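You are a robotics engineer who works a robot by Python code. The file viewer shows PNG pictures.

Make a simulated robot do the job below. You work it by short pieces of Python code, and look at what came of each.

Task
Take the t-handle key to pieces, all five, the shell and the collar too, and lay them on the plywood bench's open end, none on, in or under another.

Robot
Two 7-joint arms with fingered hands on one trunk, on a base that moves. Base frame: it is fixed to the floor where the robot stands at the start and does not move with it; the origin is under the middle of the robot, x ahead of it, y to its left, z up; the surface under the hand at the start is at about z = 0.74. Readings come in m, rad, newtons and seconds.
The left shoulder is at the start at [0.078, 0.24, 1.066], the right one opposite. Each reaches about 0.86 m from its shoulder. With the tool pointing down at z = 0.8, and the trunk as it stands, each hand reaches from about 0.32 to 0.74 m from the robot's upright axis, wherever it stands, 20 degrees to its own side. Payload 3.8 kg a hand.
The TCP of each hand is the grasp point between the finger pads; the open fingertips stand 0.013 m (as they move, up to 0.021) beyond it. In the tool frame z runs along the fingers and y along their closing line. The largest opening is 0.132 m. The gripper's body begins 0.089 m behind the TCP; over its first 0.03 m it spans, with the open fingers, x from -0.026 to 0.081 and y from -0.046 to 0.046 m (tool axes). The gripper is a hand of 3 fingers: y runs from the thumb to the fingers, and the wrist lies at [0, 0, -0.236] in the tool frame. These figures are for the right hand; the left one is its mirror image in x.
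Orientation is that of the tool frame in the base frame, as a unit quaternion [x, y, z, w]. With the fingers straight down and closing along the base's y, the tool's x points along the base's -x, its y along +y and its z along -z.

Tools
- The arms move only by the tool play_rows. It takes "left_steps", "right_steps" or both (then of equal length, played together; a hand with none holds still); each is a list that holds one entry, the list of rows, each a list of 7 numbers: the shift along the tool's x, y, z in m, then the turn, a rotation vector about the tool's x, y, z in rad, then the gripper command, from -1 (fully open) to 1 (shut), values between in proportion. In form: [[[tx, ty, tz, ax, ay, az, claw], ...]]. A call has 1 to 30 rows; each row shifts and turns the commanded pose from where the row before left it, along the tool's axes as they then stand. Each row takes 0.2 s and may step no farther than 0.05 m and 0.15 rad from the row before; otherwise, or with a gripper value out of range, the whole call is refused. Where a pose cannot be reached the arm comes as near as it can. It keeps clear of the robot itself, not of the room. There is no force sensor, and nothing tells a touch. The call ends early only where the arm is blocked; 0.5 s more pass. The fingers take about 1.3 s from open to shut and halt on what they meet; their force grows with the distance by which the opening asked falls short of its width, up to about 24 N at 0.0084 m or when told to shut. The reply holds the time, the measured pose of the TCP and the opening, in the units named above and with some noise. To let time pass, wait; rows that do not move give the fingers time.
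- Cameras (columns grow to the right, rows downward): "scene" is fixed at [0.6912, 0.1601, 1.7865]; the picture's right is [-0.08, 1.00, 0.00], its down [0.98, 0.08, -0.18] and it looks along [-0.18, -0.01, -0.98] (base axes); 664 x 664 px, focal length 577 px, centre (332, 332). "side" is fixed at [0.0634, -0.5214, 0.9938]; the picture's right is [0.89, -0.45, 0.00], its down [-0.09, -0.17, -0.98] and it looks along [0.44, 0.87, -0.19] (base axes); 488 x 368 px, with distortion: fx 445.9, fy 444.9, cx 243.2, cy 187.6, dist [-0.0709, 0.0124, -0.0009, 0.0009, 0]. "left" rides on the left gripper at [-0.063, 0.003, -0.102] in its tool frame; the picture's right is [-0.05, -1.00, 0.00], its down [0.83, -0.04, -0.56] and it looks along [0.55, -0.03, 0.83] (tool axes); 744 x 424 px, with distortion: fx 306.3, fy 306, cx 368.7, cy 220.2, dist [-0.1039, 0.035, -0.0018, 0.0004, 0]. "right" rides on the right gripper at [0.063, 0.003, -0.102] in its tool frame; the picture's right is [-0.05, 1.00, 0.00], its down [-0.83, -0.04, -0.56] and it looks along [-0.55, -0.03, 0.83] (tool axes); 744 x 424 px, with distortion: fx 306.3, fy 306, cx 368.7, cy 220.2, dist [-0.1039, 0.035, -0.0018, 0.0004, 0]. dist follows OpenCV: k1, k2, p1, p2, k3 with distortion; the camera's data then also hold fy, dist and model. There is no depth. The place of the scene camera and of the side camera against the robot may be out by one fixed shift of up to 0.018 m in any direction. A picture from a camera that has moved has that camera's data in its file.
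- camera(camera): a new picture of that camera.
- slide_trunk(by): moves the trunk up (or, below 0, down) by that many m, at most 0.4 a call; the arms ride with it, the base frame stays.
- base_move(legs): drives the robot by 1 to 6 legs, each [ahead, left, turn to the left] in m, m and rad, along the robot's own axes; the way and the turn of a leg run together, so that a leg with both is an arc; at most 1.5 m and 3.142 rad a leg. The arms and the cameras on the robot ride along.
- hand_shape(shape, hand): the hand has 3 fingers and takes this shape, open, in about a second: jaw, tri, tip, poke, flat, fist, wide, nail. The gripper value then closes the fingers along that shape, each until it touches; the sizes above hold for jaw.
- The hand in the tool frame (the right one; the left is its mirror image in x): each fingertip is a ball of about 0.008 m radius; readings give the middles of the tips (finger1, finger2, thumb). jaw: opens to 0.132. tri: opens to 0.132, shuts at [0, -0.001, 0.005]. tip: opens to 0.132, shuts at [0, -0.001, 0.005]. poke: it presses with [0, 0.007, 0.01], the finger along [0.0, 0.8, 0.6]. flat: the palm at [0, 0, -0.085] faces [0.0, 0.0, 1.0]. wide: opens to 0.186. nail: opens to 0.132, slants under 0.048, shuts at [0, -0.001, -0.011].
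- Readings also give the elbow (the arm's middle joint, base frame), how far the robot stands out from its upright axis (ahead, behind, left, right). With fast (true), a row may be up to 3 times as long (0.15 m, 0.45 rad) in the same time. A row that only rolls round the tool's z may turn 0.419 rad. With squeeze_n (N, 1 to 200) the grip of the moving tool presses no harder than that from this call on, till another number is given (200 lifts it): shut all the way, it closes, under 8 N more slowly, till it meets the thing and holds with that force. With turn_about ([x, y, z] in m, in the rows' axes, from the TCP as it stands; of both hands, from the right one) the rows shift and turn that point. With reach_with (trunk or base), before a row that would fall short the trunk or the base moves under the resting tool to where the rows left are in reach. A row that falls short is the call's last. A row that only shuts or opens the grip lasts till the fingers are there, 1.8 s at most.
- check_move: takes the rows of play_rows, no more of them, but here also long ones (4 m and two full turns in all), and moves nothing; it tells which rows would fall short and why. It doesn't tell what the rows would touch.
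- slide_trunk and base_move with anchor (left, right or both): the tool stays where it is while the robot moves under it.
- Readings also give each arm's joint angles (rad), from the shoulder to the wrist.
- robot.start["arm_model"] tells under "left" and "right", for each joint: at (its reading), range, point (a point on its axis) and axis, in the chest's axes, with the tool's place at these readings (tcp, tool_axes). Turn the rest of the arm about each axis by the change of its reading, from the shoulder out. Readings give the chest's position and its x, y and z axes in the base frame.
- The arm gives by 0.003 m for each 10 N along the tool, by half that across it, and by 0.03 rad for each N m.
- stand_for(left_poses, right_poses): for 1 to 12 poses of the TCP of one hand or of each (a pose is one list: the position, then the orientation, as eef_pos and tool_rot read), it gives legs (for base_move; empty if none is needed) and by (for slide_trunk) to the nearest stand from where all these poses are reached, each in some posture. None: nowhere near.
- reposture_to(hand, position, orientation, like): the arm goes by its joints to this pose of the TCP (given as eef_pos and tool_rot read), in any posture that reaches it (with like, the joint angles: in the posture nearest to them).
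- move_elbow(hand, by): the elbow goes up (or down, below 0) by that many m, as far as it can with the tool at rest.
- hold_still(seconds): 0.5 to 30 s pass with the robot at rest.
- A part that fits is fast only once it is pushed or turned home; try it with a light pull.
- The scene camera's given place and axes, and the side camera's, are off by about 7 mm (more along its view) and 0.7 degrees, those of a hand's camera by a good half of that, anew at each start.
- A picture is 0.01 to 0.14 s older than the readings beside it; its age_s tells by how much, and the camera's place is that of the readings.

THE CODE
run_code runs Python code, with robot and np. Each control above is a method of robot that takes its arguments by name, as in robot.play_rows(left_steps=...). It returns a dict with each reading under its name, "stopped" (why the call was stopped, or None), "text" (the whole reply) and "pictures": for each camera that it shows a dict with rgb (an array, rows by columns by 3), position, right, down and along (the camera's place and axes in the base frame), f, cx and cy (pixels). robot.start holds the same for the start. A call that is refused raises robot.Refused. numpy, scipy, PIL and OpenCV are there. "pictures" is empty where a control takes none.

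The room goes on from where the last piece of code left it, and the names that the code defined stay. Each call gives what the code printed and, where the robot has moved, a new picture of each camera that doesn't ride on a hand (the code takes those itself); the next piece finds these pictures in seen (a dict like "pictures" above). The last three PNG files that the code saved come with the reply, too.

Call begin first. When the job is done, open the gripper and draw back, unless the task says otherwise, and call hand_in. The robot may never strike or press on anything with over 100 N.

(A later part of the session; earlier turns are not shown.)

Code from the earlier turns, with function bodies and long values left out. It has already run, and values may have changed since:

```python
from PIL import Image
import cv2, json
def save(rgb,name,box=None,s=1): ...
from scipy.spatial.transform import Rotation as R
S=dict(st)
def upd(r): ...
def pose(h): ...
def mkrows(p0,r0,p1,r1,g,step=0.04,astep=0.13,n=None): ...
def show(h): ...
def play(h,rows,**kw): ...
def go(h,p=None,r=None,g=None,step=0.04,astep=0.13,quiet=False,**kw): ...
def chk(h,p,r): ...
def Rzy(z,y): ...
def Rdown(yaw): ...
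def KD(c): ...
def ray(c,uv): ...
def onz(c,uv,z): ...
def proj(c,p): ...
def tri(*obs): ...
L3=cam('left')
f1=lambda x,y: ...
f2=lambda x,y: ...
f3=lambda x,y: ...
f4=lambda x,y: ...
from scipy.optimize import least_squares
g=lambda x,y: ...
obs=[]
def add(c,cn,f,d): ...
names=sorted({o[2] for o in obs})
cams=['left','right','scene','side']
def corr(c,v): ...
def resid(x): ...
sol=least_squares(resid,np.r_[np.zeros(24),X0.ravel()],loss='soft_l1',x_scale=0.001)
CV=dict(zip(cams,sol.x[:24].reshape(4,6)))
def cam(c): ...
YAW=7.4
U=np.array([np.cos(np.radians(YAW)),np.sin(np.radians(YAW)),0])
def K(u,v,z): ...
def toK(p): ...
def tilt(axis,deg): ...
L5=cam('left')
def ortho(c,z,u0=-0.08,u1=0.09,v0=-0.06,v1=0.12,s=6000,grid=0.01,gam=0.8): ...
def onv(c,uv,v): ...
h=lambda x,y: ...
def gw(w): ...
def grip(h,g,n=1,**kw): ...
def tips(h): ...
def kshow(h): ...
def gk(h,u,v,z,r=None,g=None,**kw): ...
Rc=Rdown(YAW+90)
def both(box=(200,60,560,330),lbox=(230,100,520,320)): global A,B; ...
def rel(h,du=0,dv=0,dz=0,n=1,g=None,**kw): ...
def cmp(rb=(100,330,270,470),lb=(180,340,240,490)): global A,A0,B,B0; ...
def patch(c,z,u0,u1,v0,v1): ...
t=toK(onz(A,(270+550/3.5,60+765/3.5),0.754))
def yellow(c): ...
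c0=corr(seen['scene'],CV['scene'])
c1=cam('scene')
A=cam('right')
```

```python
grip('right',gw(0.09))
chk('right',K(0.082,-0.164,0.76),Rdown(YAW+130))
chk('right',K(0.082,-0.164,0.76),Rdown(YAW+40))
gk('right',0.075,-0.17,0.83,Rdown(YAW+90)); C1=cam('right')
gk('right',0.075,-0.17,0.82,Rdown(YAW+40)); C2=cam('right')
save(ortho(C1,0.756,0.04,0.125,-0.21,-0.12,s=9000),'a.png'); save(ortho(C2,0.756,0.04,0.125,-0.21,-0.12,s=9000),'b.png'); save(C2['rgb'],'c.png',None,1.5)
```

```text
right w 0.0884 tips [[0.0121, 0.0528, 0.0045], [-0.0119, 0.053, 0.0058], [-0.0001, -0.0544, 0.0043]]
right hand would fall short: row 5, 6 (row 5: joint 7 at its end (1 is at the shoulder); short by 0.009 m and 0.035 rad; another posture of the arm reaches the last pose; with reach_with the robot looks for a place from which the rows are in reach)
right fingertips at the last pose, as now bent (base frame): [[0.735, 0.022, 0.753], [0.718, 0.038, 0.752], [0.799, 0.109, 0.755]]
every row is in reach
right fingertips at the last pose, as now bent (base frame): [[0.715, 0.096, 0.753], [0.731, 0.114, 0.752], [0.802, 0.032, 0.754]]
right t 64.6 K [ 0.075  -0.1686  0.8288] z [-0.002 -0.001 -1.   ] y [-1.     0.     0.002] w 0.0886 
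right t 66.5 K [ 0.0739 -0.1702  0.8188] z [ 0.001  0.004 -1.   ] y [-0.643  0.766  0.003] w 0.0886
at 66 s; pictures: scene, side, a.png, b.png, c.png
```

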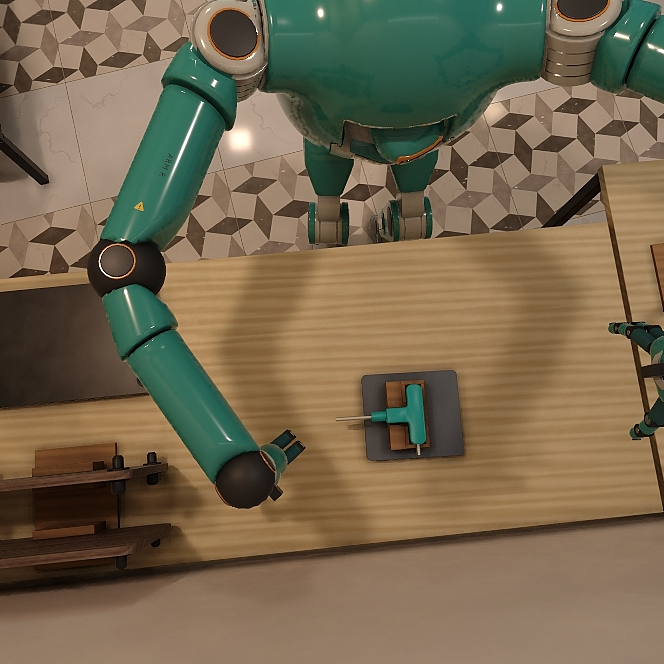

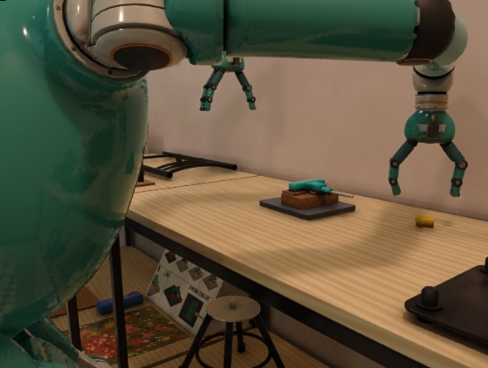

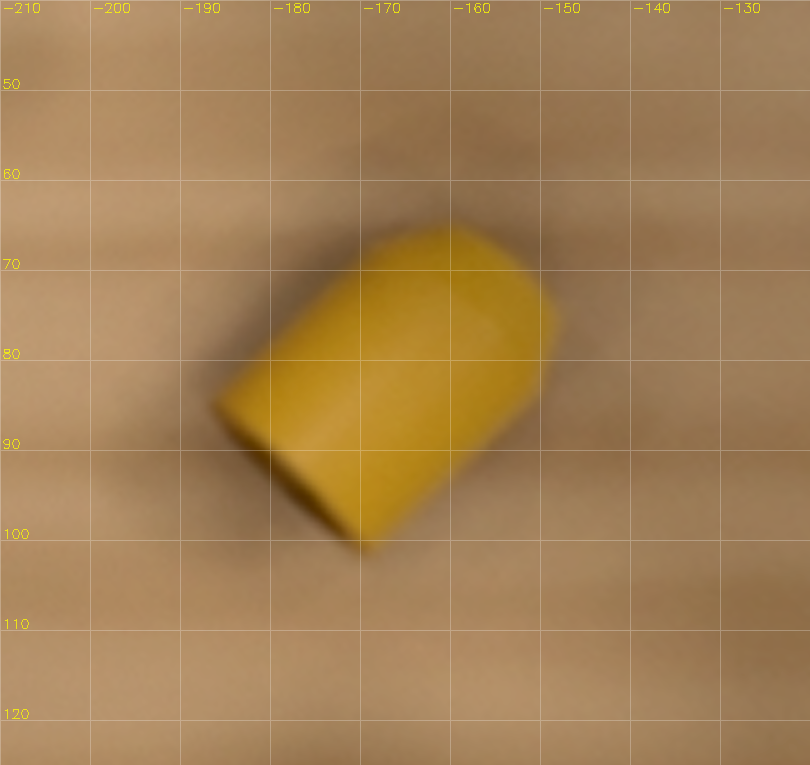

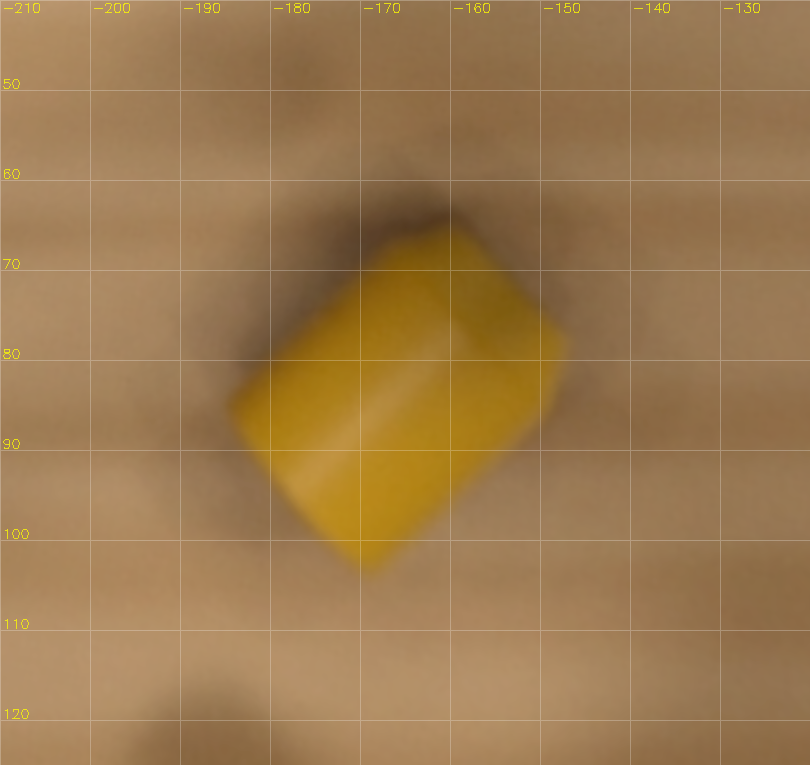

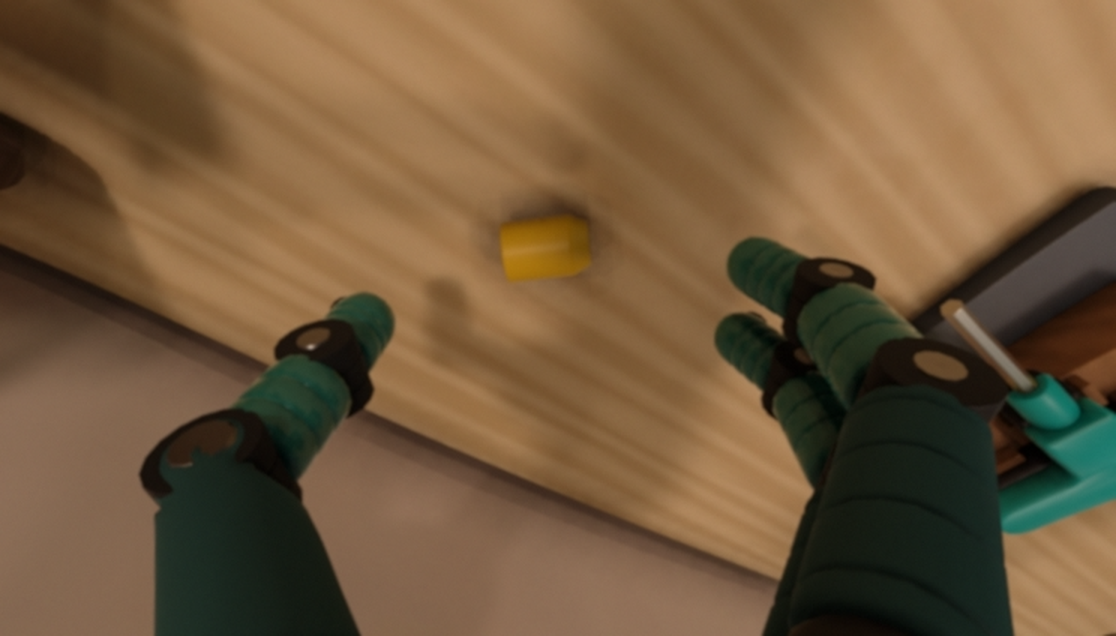

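```python
Rk=Rdown(YAW+44.5)
grip('right',gw(0.054))
gk('right',0.0822,-0.165,0.785,Rk,step=0.015)
C3=cam('right')
gk('right',0.0822,-0.165,0.763,Rk,step=0.008); print(tips('right'))
A=cam('right'); save(A['rgb'],'a.png',(220,80,540,330),3.5); save(ortho(C3,0.756,0.04,0.125,-0.21,-0.12,s=9000),'b.png')
```

```text
right w 0.0541 tips [[0.0117, 0.0356, 0.0051], [-0.0124, 0.0348, 0.0053], [-0.0008, -0.0357, 0.0045]]
right t 68.7 K [ 0.0833 -0.1659  0.7837] z [-0.002 -0.001 -1.   ] y [-0.705  0.709  0.001] w 0.0539 
right t 69.8 K [ 0.0834 -0.1647  0.7636] z [-0.001  0.004 -1.   ] y [-0.695  0.719  0.004] w 0.0539 
[[ 0.0502 -0.1472  0.7586]
 [ 0.0681 -0.1311  0.7584]
 [ 0.1088 -0.1898  0.759 ]]
at 70 s; pictures: scene, side, a.png, b.png
```

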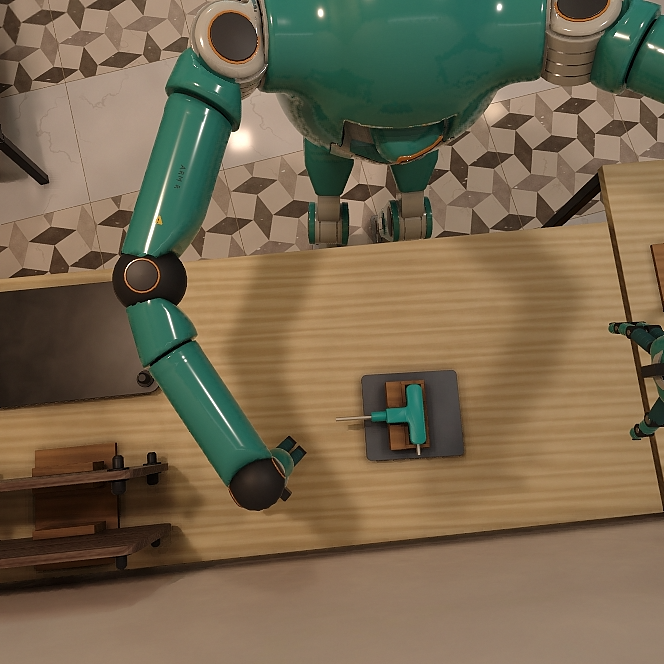

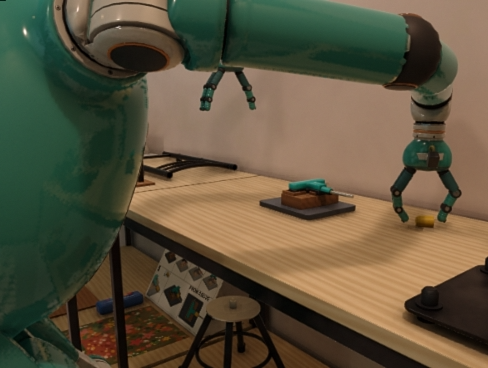

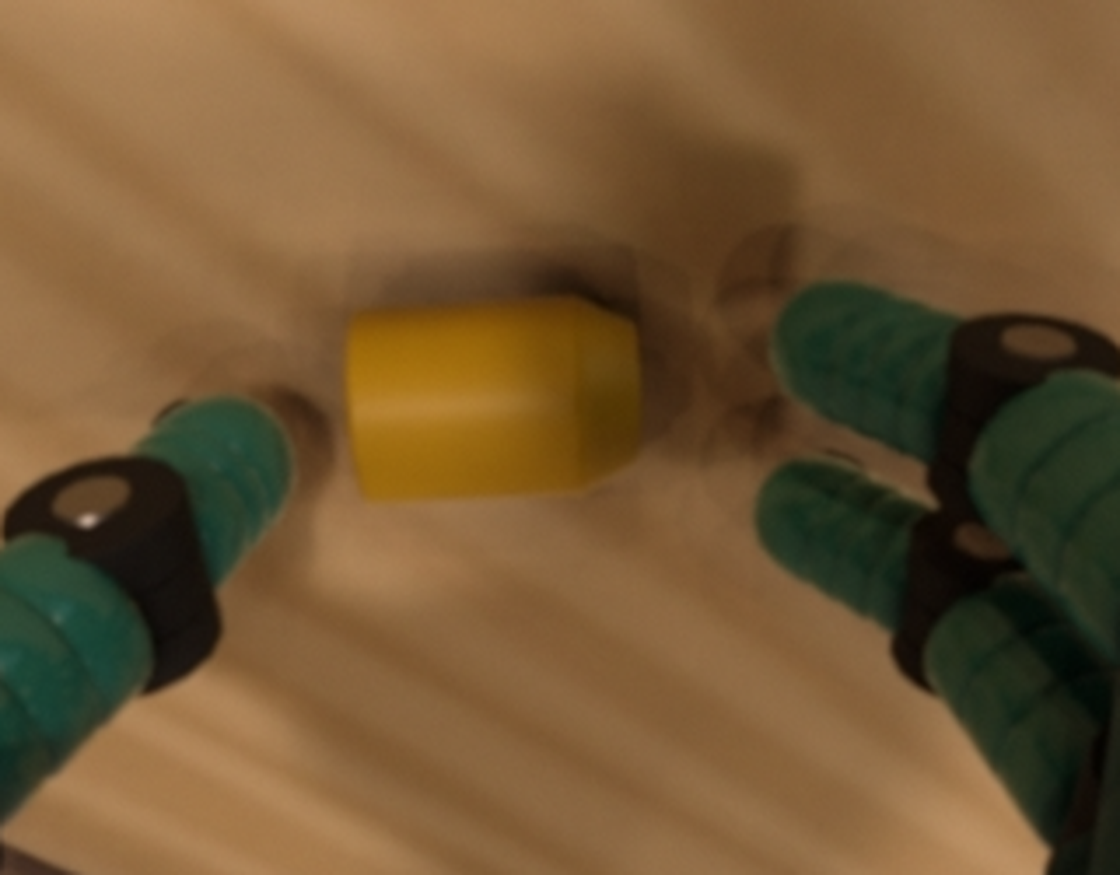

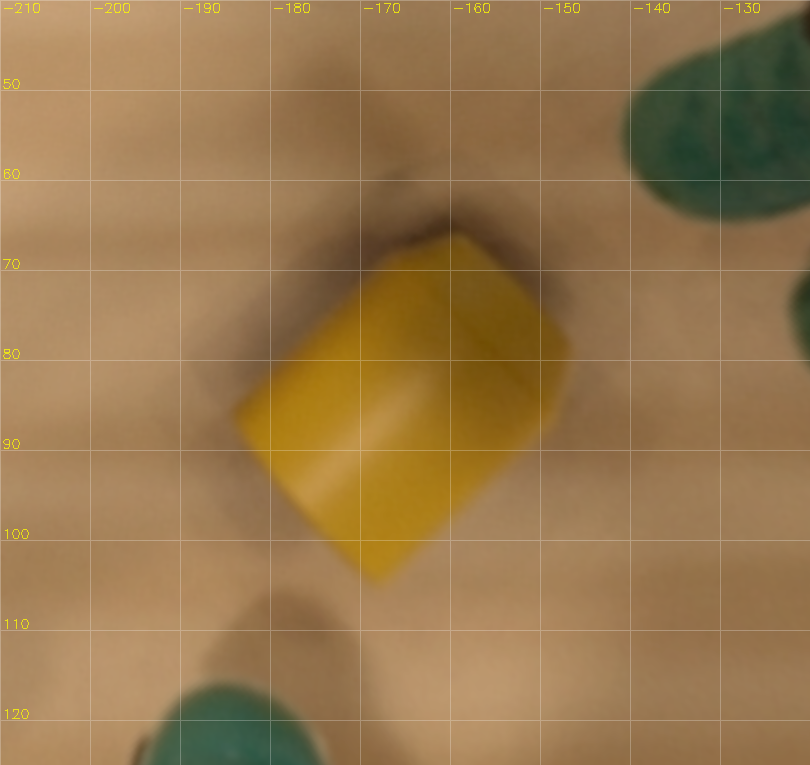

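```python
def mark(c,pts,box,s,name):
    im=np.array(Image.fromarray(c['rgb']).crop(box).resize((int((box[2]-box[0])*s),int((box[3]-box[1])*s)),Image.LANCZOS))
    for p in pts:
        q=(proj(c,K(*p))-box[:2])*s; cv2.drawMarker(im,tuple(int(round(x)) for x in q),(255,0,0),cv2.MARKER_CROSS,14,1)
    save(im,name)
sdc=cam('side'); T=tips('right')
mark(sdc,list(T)+[(0.0835,-0.1655,0.756)],(390,190,460,240),14,'a.png')
A=cam('right')
mark(A,list(T)+[(0.0835,-0.1655,0.756)],(220,80,540,330),3.5,'b.png')
print(yellow(sdc),yellow(A),yellow(C3),yellow(C2),yellow(C1))
p,e=tri((A,yellow(A)[0]),(sdc,yellow(sdc)[0])); print(toK(p),e)
p,e=tri((A,yellow(A)[0]),(C3,yellow(C3)[0]),(C2,yellow(C2)[0]),(C1,yellow(C1)[0])); print(toK(p),e)
```

```text
(array([425.3248, 220.3394]), np.int32(137)) (array([360.6288, 193.7917]), np.int32(4200)) (array([367.6541, 176.0598]), np.int32(3251)) (array([363.4516, 164.8987]), np.int32(2212)) (array([356.5892, 149.0534]), np.int32(2107))
[ 0.0829 -0.1672  0.758 ] [0.0009, 0.0009]
[ 0.0821 -0.1666  0.7584] [0.0001, 0.001, 0.0003, 0.0012]
at 70 s; pictures: a.png, b.png
```

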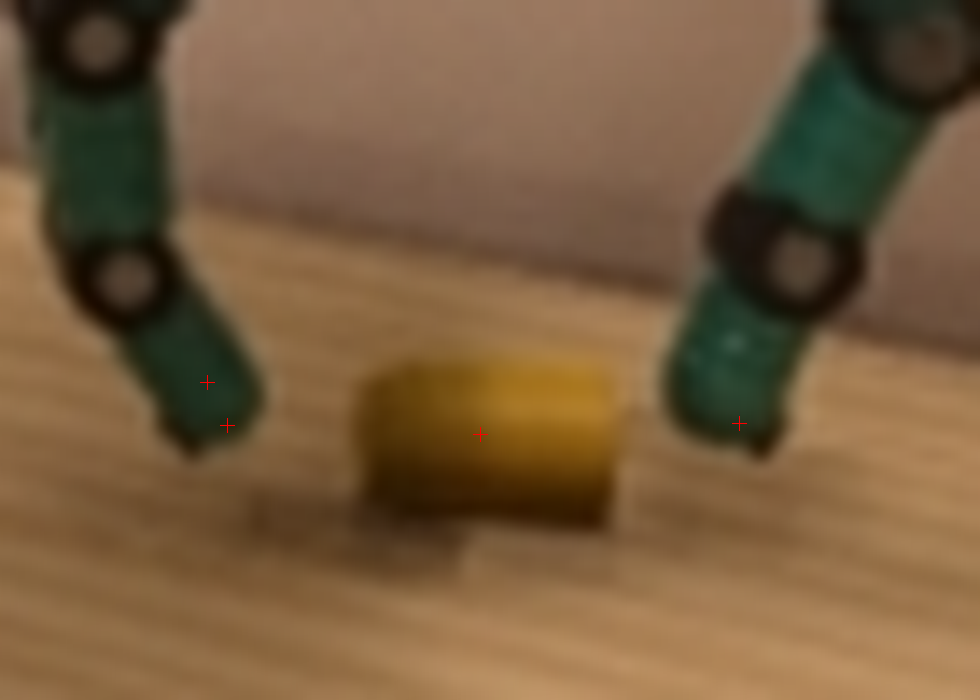

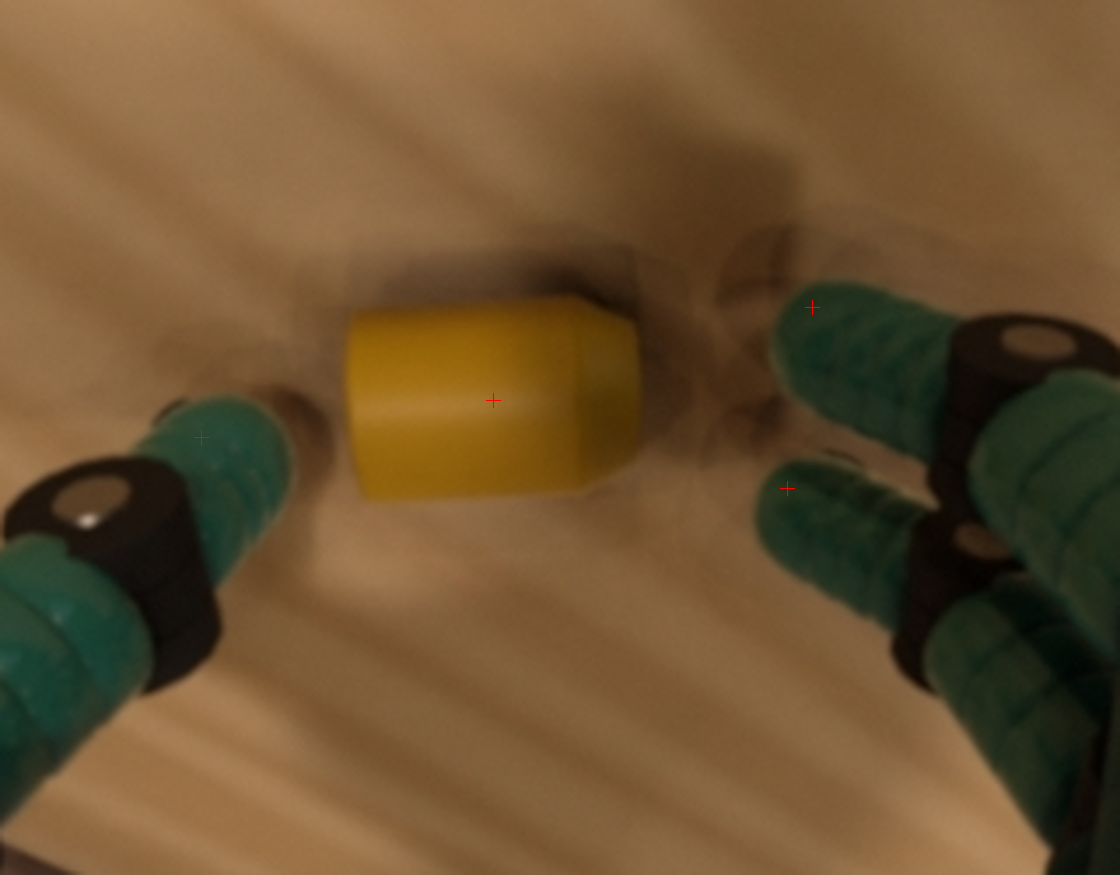

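```python
def uncorr(c,v):
    M2=np.column_stack([c['right'],c['down'],c['along']]); M=M2@R.from_rotvec(v[3:]).as_matrix().T
    d=dict(c); d['position']=np.array(c['position'])-M@v[:3]; d['right'],d['down'],d['along']=M.T
    return d
L5r=uncorr(L5,CV['left']); Ar=uncorr(A,CV['right']); sdr=uncorr(sdc,CV['side'])
add(L5r,'left',lambda x,y:(744-(220+x/4.5),424-(140+y/4.5)),dict(bit=(70,607),rfl=(105,737),rnl=(1250,790),tip=(703,338)))
obs=[o for o in obs if not (o[2]=='rfl' and o[0] is L3)]
Tw=[K(*t) for t in T]
fixed=[(Ar,'right',Tw[0],(220+833/3.5,80+342/3.5)),(Ar,'right',Tw[1],(220+810/3.5,80+513/3.5)),(Ar,'right',Tw[2],(220+228/3.5,80+458/3.5)),
       (sdr,'side',Tw[2],(390+722/14,190+385/14))]
def resid(x,wf=1):
    Vv=x[:24].reshape(4,6); X_=x[24:].reshape(-1,3); out=[]
    for c,cn,k,uv in obs: out+=list((proj(corr(c,Vv[cams.index(cn)]),X_[names.index(k)])-uv)/0.8)
    for c,cn,p,uv in fixed: out+=list(wf*(proj(corr(c,Vv[cams.index(cn)]),p)-np.array(uv))/2)
    for i in range(4):
        s=(0.003,0.006) if i<2 else (0.012,0.012)
        out+=list(Vv[i,:3]/s[0])+list(Vv[i,3:]/s[1])
    return np.array(out)
for wf in (0,1):
    s2=least_squares(resid,sol.x,loss='soft_l1',x_scale=0.001,args=(wf,))
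    print(wf,s2.cost); print(s2.x[:24].reshape(4,6))
    X2=dict(zip(names,s2.x[24:].reshape(-1,3)))
    print({n:toK(X2[n]) for n in ('tip','root','bit','bnr','rnr','pnr')})
    print(resid(s2.x)[-32:-24]*2, resid(s2.x)[-40:-32]*.8)
```

```text
0 88.86796593283081
[[-0.0036  0.0014 -0.0004  0.0053 -0.0106  0.0082]
 [ 0.0017  0.0008 -0.0045  0.0078 -0.008   0.0071]
 [ 0.001   0.0038  0.0099 -0.0021  0.0042  0.0084]
 [-0.0026  0.      0.0023 -0.0032  0.004   0.0037]]
{'tip': array([-0.0007, -0.051 ,  0.7968]), 'root': array([-0.0004, -0.0007,  0.7976]), 'bit': array([0.0662, 0.083 , 0.7949]), 'bnr': array([-0.058 ,  0.0386,  0.7828]), 'rnr': array([-0.0567,  0.0639,  0.7897]), 'pnr': array([-0.0729,  0.0011,  0.7571])}
[-6.7499 -9.9954 -6.8657 -8.0844 -5.4892 -6.1301  1.064   2.8275] [ 1.1797  0.6649  2.5399 -0.2607  0.8862 -0.049   1.1828  1.1284]
1 101.412123051369
[[-0.0033  0.      0.0013  0.0047 -0.0111  0.008 ]
 [ 0.0003 -0.0015 -0.0025  0.0037 -0.0029  0.0098]
 [ 0.0007  0.0042  0.0119 -0.0021  0.0042  0.0086]
 [-0.0031  0.0012  0.0003 -0.0037  0.0046  0.0066]]
{'tip': array([-0.0006, -0.0512,  0.7948]), 'root': array([-0.0004, -0.001 ,  0.7953]), 'bit': array([0.0662, 0.0825, 0.7935]), 'bnr': array([-0.058 ,  0.0383,  0.7806]), 'rnr': array([-0.0568,  0.0636,  0.7875]), 'pnr': array([-0.0727,  0.0009,  0.755 ])}
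[-3.3887 -6.6033 -4.044  -4.4015 -5.2612 -2.0646  0.7052  1.3554] [ 1.6648  0.1727  3.2592 -0.2658  0.1751 -0.1197  1.1203  0.2942]
at 70 s; pictures: none, as the robot has not moved
```

```python
rel('right',dz=-0.006,du=0.0005,dv=-0.002,n=3); T=tips('right'); print(T)
sdc=cam('side'); A=cam('right')
mark(sdc,list(T)+[(0.0835,-0.1655,0.756)],(390,190,460,240),14,'a.png')
mark(A,list(T)+[(0.0835,-0.1655,0.756)],(220,80,540,330),3.5,'b.png')
```

```text
right t 70.8 K [ 0.0845 -0.1658  0.7581] z [-0.001  0.002 -1.   ] y [-0.695  0.719  0.002] w 0.0539 
[[ 0.0513 -0.1483  0.7531]
 [ 0.0692 -0.1321  0.7529]
 [ 0.1098 -0.1909  0.7535]]
at 71 s; pictures: scene, side, a.png, b.png
```

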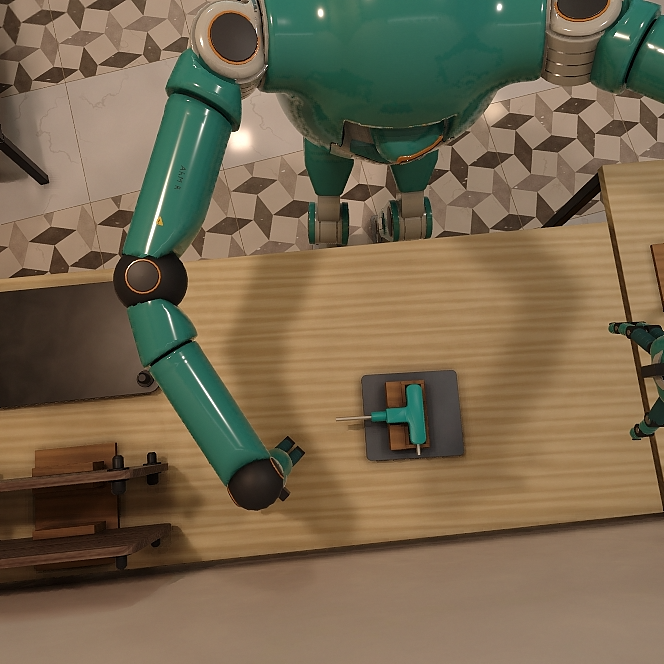

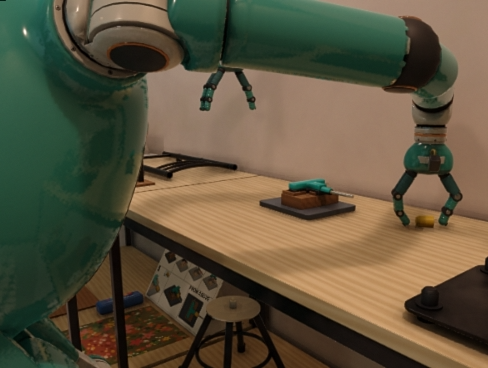

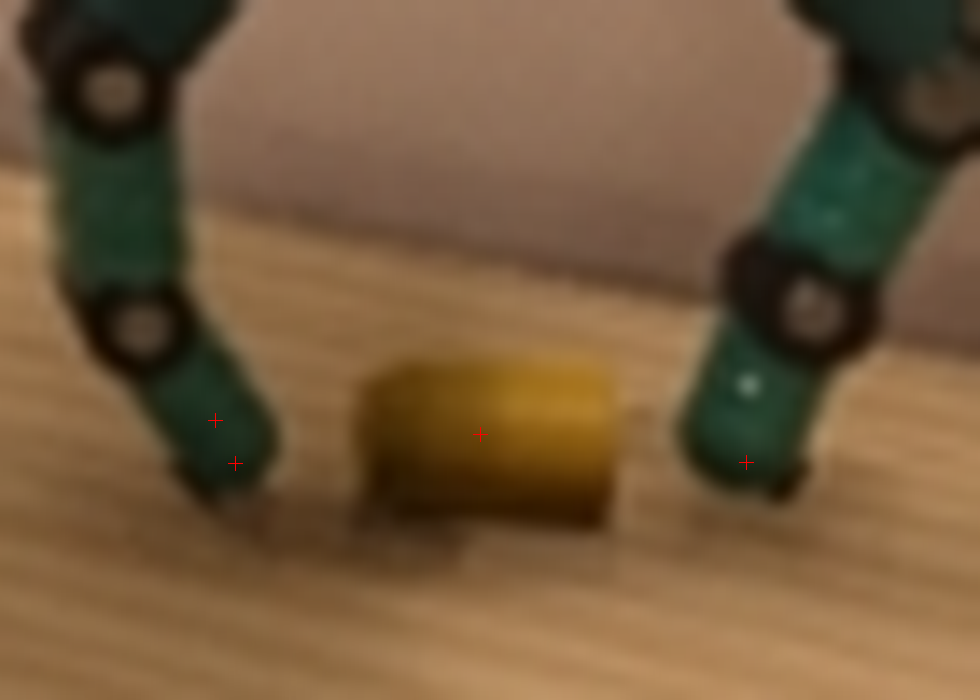

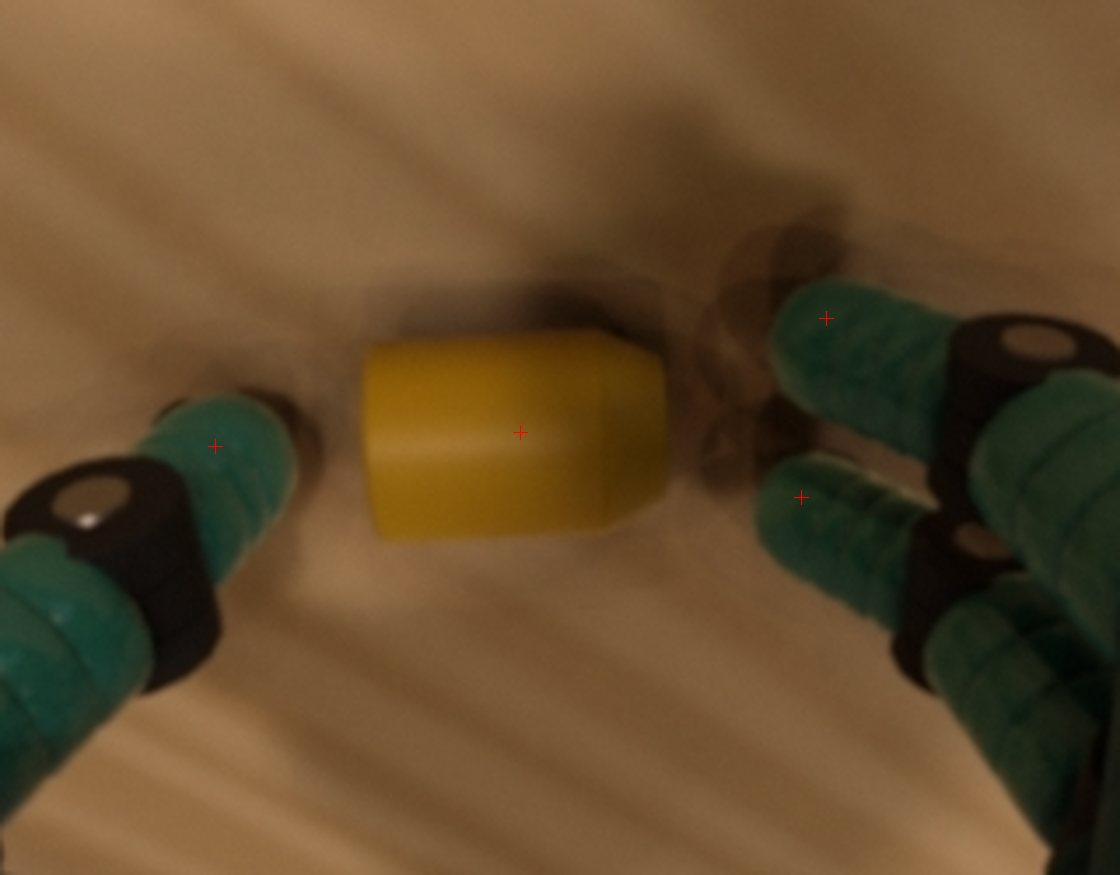

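```python
grip('right',1.0,squeeze_n=5)
A0=cam('right')
rel('right',dz=0.016,n=3); print(S['right_fingertips'])
A=cam('right'); sdc=cam('side')
save(np.hstack([x['rgb'][120:290,270:470] for x in (A0,A)]),'a.png',None,3.5)
save(sdc['rgb'],'b.png',(390,180,460,240),12)
```

```text
right w 0.0214 tips [[0.0121, 0.0212, 0.0049], [-0.0118, 0.016, 0.0055], [-0.0007, -0.0185, 0.0038]]
right t 73.5 K [ 0.0827 -0.1654  0.7744] z [-0.001  0.002 -1.   ] y [-0.695  0.719  0.002] w 0.0211 
[[0.0121, 0.0212, 0.0049], [-0.0118, 0.016, 0.0055], [-0.0007, -0.0185, 0.0038]]
at 74 s; pictures: scene, side, a.png, b.png
```

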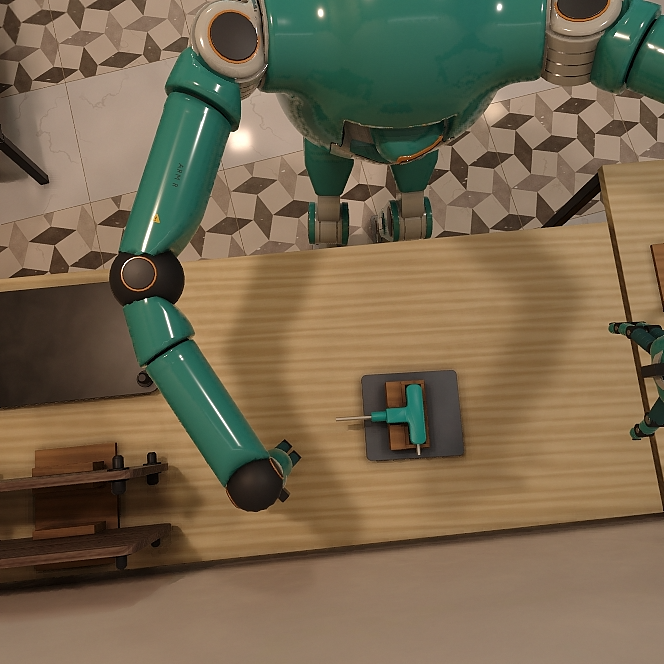

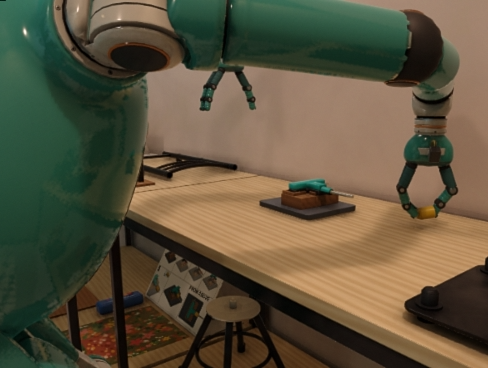

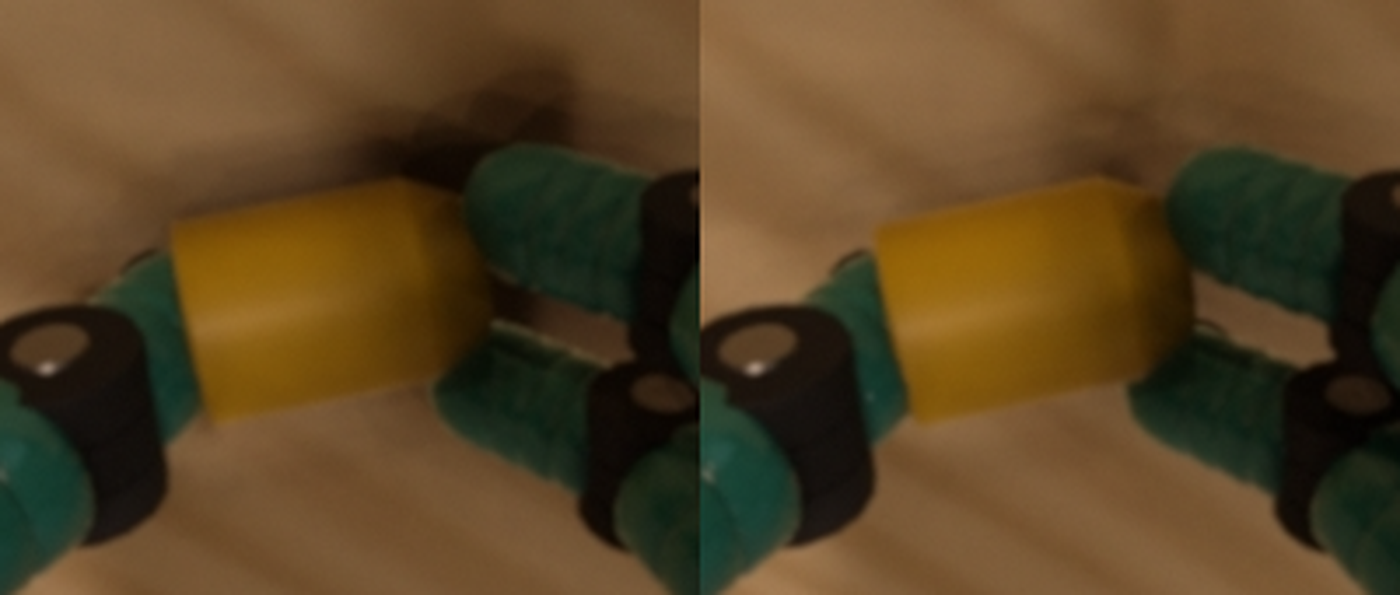

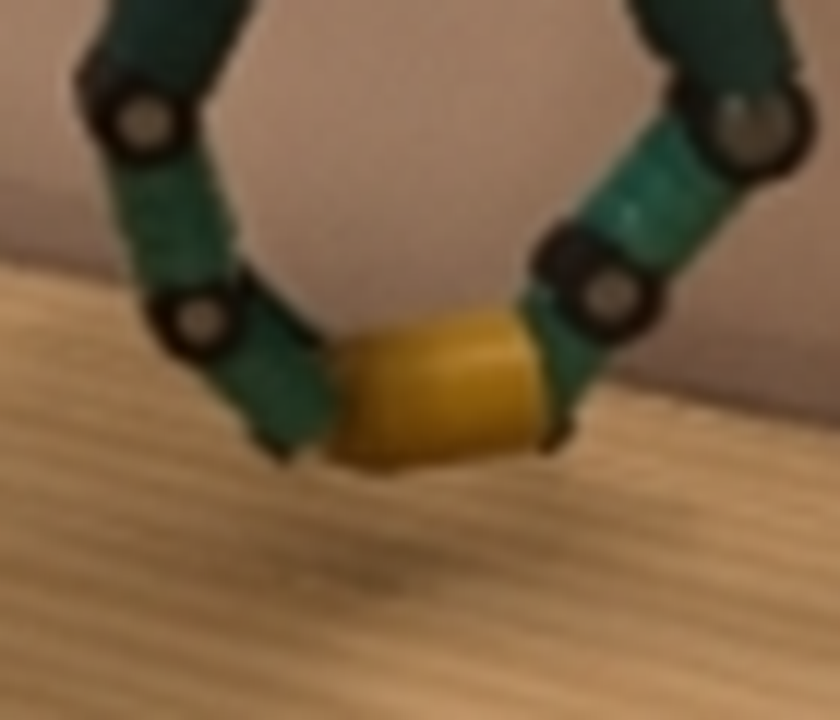

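```python
def held(h,wmin):
    if S[h+'_gripper_width']<wmin: raise RuntimeError('lost grip')
gk('right',-0.15,-0.15,0.778,Rdown(YAW+55),step=0.02); held('right',0.015)
chk('right',K(-0.155,0.17,0.758),Rdown(YAW+85))
gk('right',-0.155,0.17,0.778,Rdown(YAW+85),step=0.02); held('right',0.015)
print(S['right_fingertips'])
A=cam('right'); sdc=cam('side')
save(A['rgb'],'a.png',None,1.6)
```

```text
right t 76.3 K [-0.1505 -0.1509  0.777 ] z [ 0.004 -0.    -1.   ] y [-0.819  0.574 -0.004] w 0.0206 
every row is in reach
right fingertips at the last pose, as now bent (base frame): [[0.465, 0.355, 0.753], [0.468, 0.379, 0.753], [0.503, 0.369, 0.754]]
right t 80.2 K [-0.1548  0.1704  0.7784] z [-0.    -0.003 -1.   ] y [-0.996  0.087  0.   ] w 0.0204 
[[0.0121, 0.0201, 0.0049], [-0.0118, 0.016, 0.0055], [-0.0007, -0.0185, 0.0038]]
at 80 s; pictures: scene, side, a.png
```

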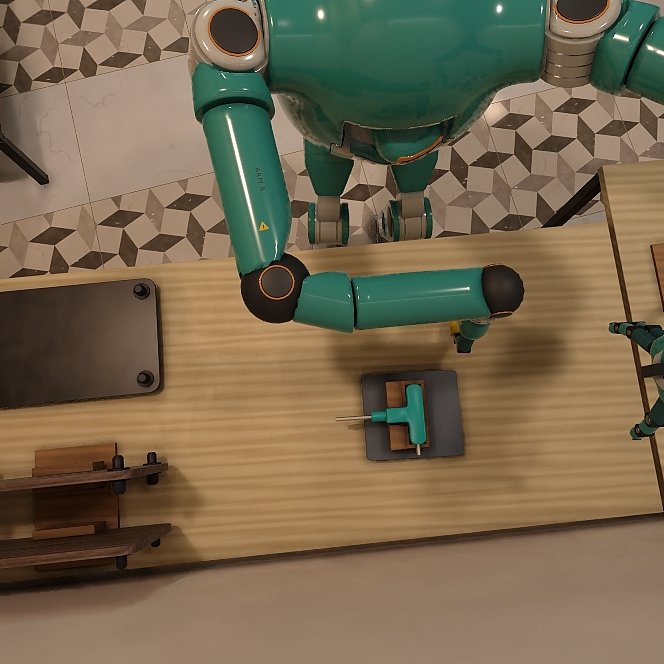

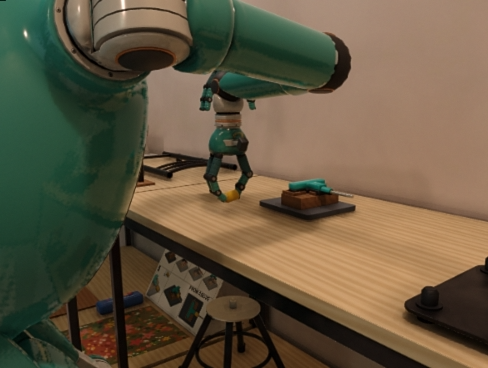

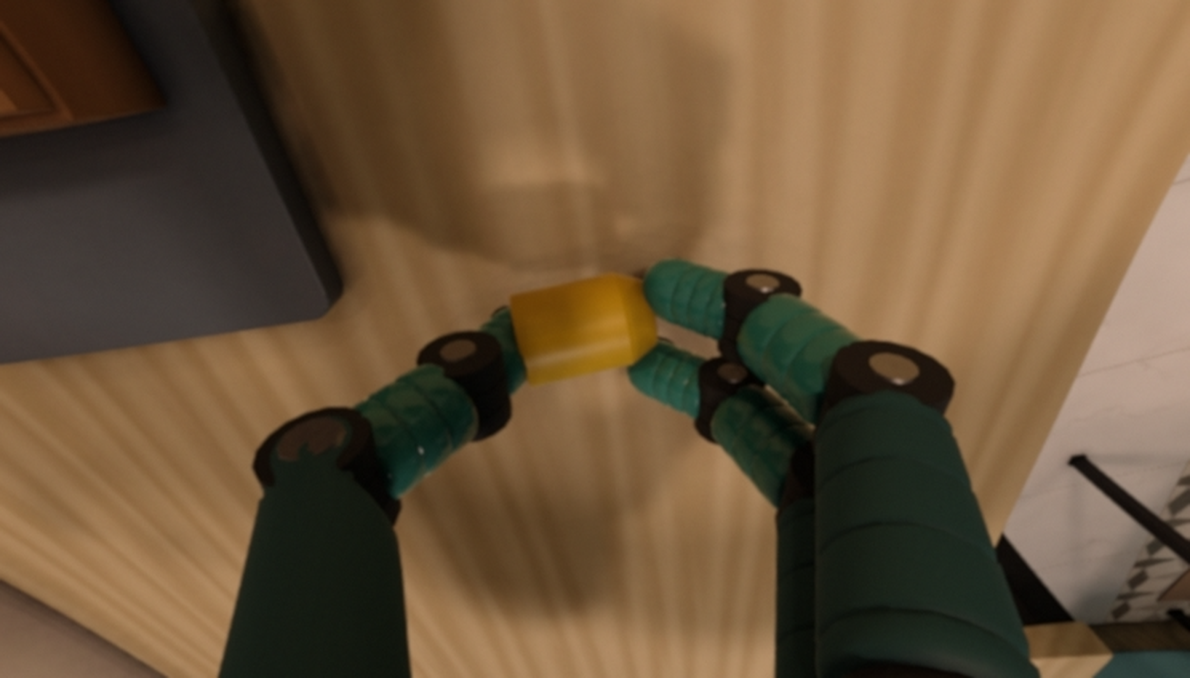

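```python
rel('right',dz=-0.019,n=7)
A0=cam('right'); s0=cam('side')
play('right',[[0,0,0,0,0,0,gw(w)] for w in (0.022,0.026,0.030,0.034,0.038,0.043,0.05,0.056)]); kshow('right')
A=cam('right'); s1=cam('side')
save(np.hstack([x['rgb'][120:290,270:470] for x in (A0,A)]),'a.png',None,3.5)
save(np.hstack([x['rgb'][170:230,195:265] for x in (s0,s1)]),'b.png',None,10)
```

```text
right t 82.0 K [-0.1546  0.1692  0.7596] z [ 0.  0. -1.] y [-0.996  0.087  0.   ] w 0.0204 
right t 85.1 K [-0.1546  0.1692  0.7596] z [ 0.  0. -1.] y [-0.996  0.087  0.   ] w 0.0543
at 85 s; pictures: scene, side, a.png, b.png
```

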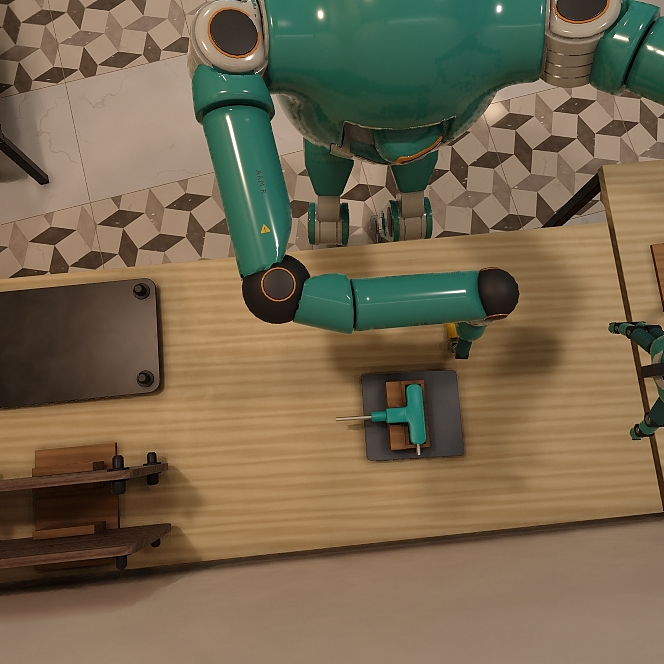

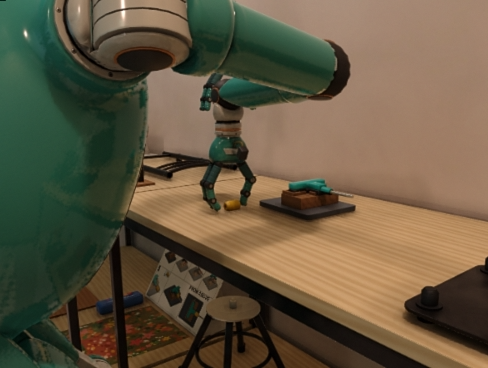

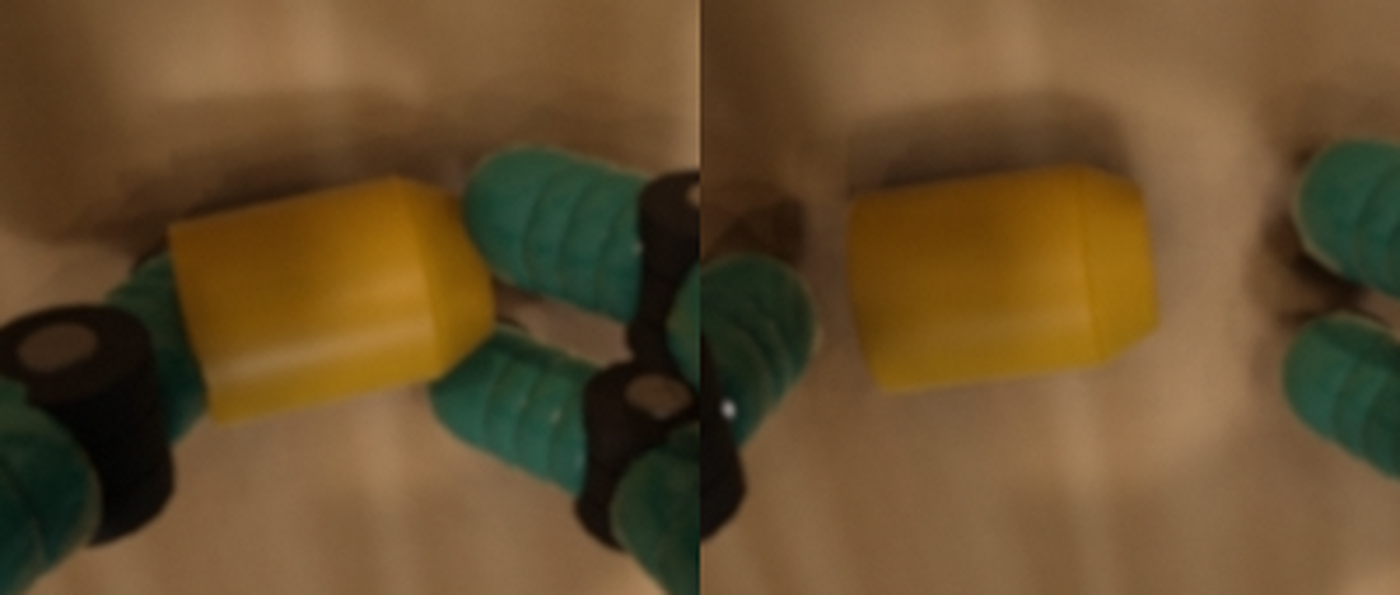

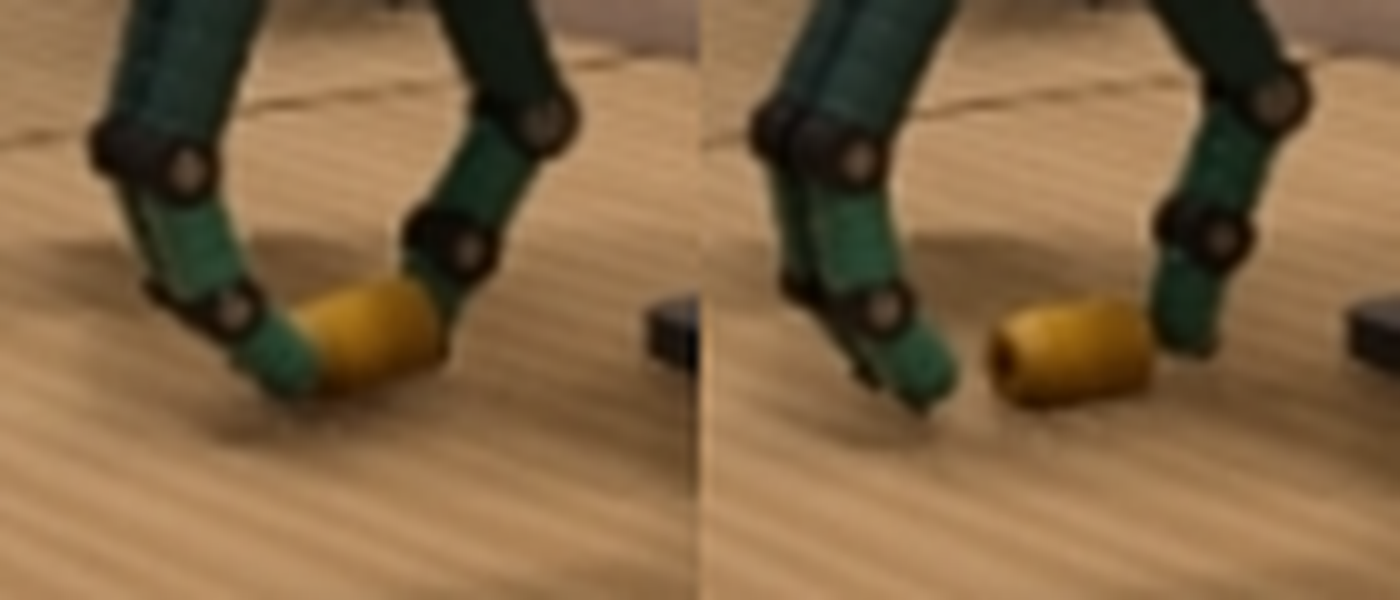

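```python
grip('right',gw(0.07))
rel('right',dz=0.10,n=5)
print(yellow(cam('side')))
grip('right',-1,squeeze_n=200)
gk('right',-0.05,-0.10,0.88,Rdown(YAW+90))
Rr=tilt(U,40)*Rdown(YAW+90)
chk('right',K(0,-0.04,0.835),Rr)
print(yellow(cam('side')))
```

```text
right w 0.0691 tips [[0.0114, 0.0419, 0.0057], [-0.0119, 0.0432, 0.005], [0.0005, -0.0443, 0.0046]]
right t 87.3 K [-0.1547  0.1696  0.8595] z [ 0.  0. -1.] y [-0.996  0.087  0.   ] w 0.0692 
(array([232.6226, 205.5189]), np.int32(106))
right w 0.1309 tips [[0.0119, 0.0742, 0.0054], [-0.0118, 0.0738, 0.0048], [0.0001, -0.074, 0.0039]]
right t 90.4 K [-0.0494 -0.0998  0.8796] z [-0.001  0.004 -1.   ] y [-1.    -0.005  0.001] w 0.1307 
every row is in reach
right fingertips at the last pose, as now bent (base frame): [[0.592, 0.164, 0.824], [0.589, 0.182, 0.84], [0.739, 0.191, 0.833]]
(array([232.4083, 205.5459]), np.int32(109))
at 90 s; pictures: scene, side
```

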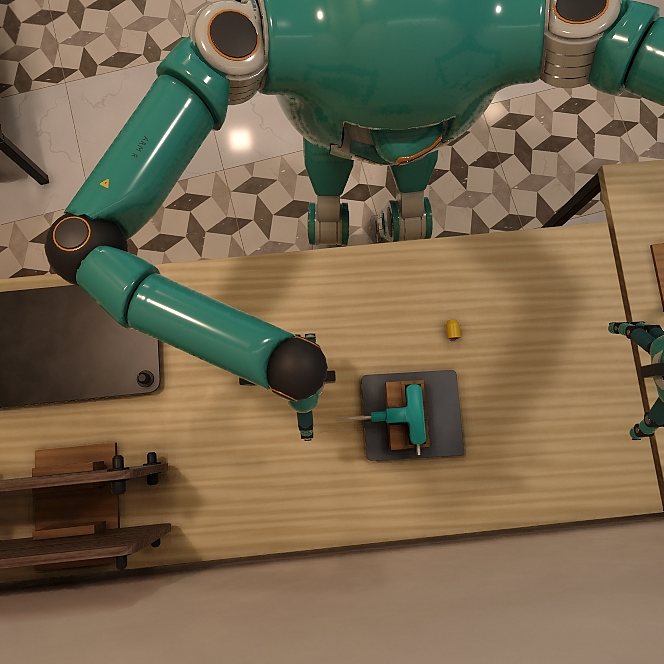

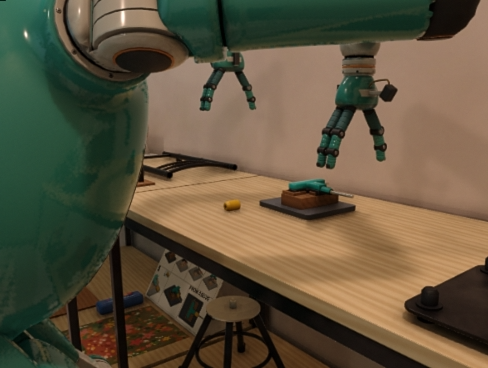

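```python
Rr=tilt(U,45)*Rdown(YAW+90)
gk('right',0,-0.05,0.85,Rr); print(S['right_elbow'])
gk('right',0,-0.025,0.815,Rr,step=0.02); print(S['right_elbow'])
A=cam('right'); print(toK(A['position']))
im=255*(np.rot90(A['rgb'],2)/255.)**0.6
save(im,'a.png',(230,130,530,330),4.5)
gk('right',0,-0.05,0.815,Rr,step=0.02)
Rn=Rdown(YAW+90)
gk('left',0,0.12,0.90,Rn,g=gw(0.046))
gk('left',0,0.05,0.85,Rn)
B=cam('left'); save(ortho(B,0.80),'b.png')
```

```text
right t 92.2 K [-0.0007 -0.0503  0.8515] z [ 0.007  0.707 -0.707] y [-1.     0.003 -0.006] w 0.1307 
[0.4629, -0.1976, 1.0113]
right t 93.3 K [ 0.0008 -0.0247  0.8143] z [-0.     0.707 -0.707] y [-1.     0.002  0.003] w 0.1307 
[0.4752, -0.1802, 0.9941]
[-0.0029 -0.14    0.8426]
right t 94.1 K [ 0.0009 -0.052   0.8145] z [-0.     0.707 -0.707] y [-1.     0.002  0.003] w 0.1307 
left t 96.0 K [-0.0001  0.1192  0.8982] z [ 0.003  0.003 -1.   ] y [-1.     0.003 -0.003] w 0.0474 
left t 97.2 K [0.0011 0.0521 0.8496] z [ 0.004  0.004 -1.   ] y [-1.    -0.005 -0.005] w 0.0463
at 97 s; pictures: scene, side, a.png, b.png
```

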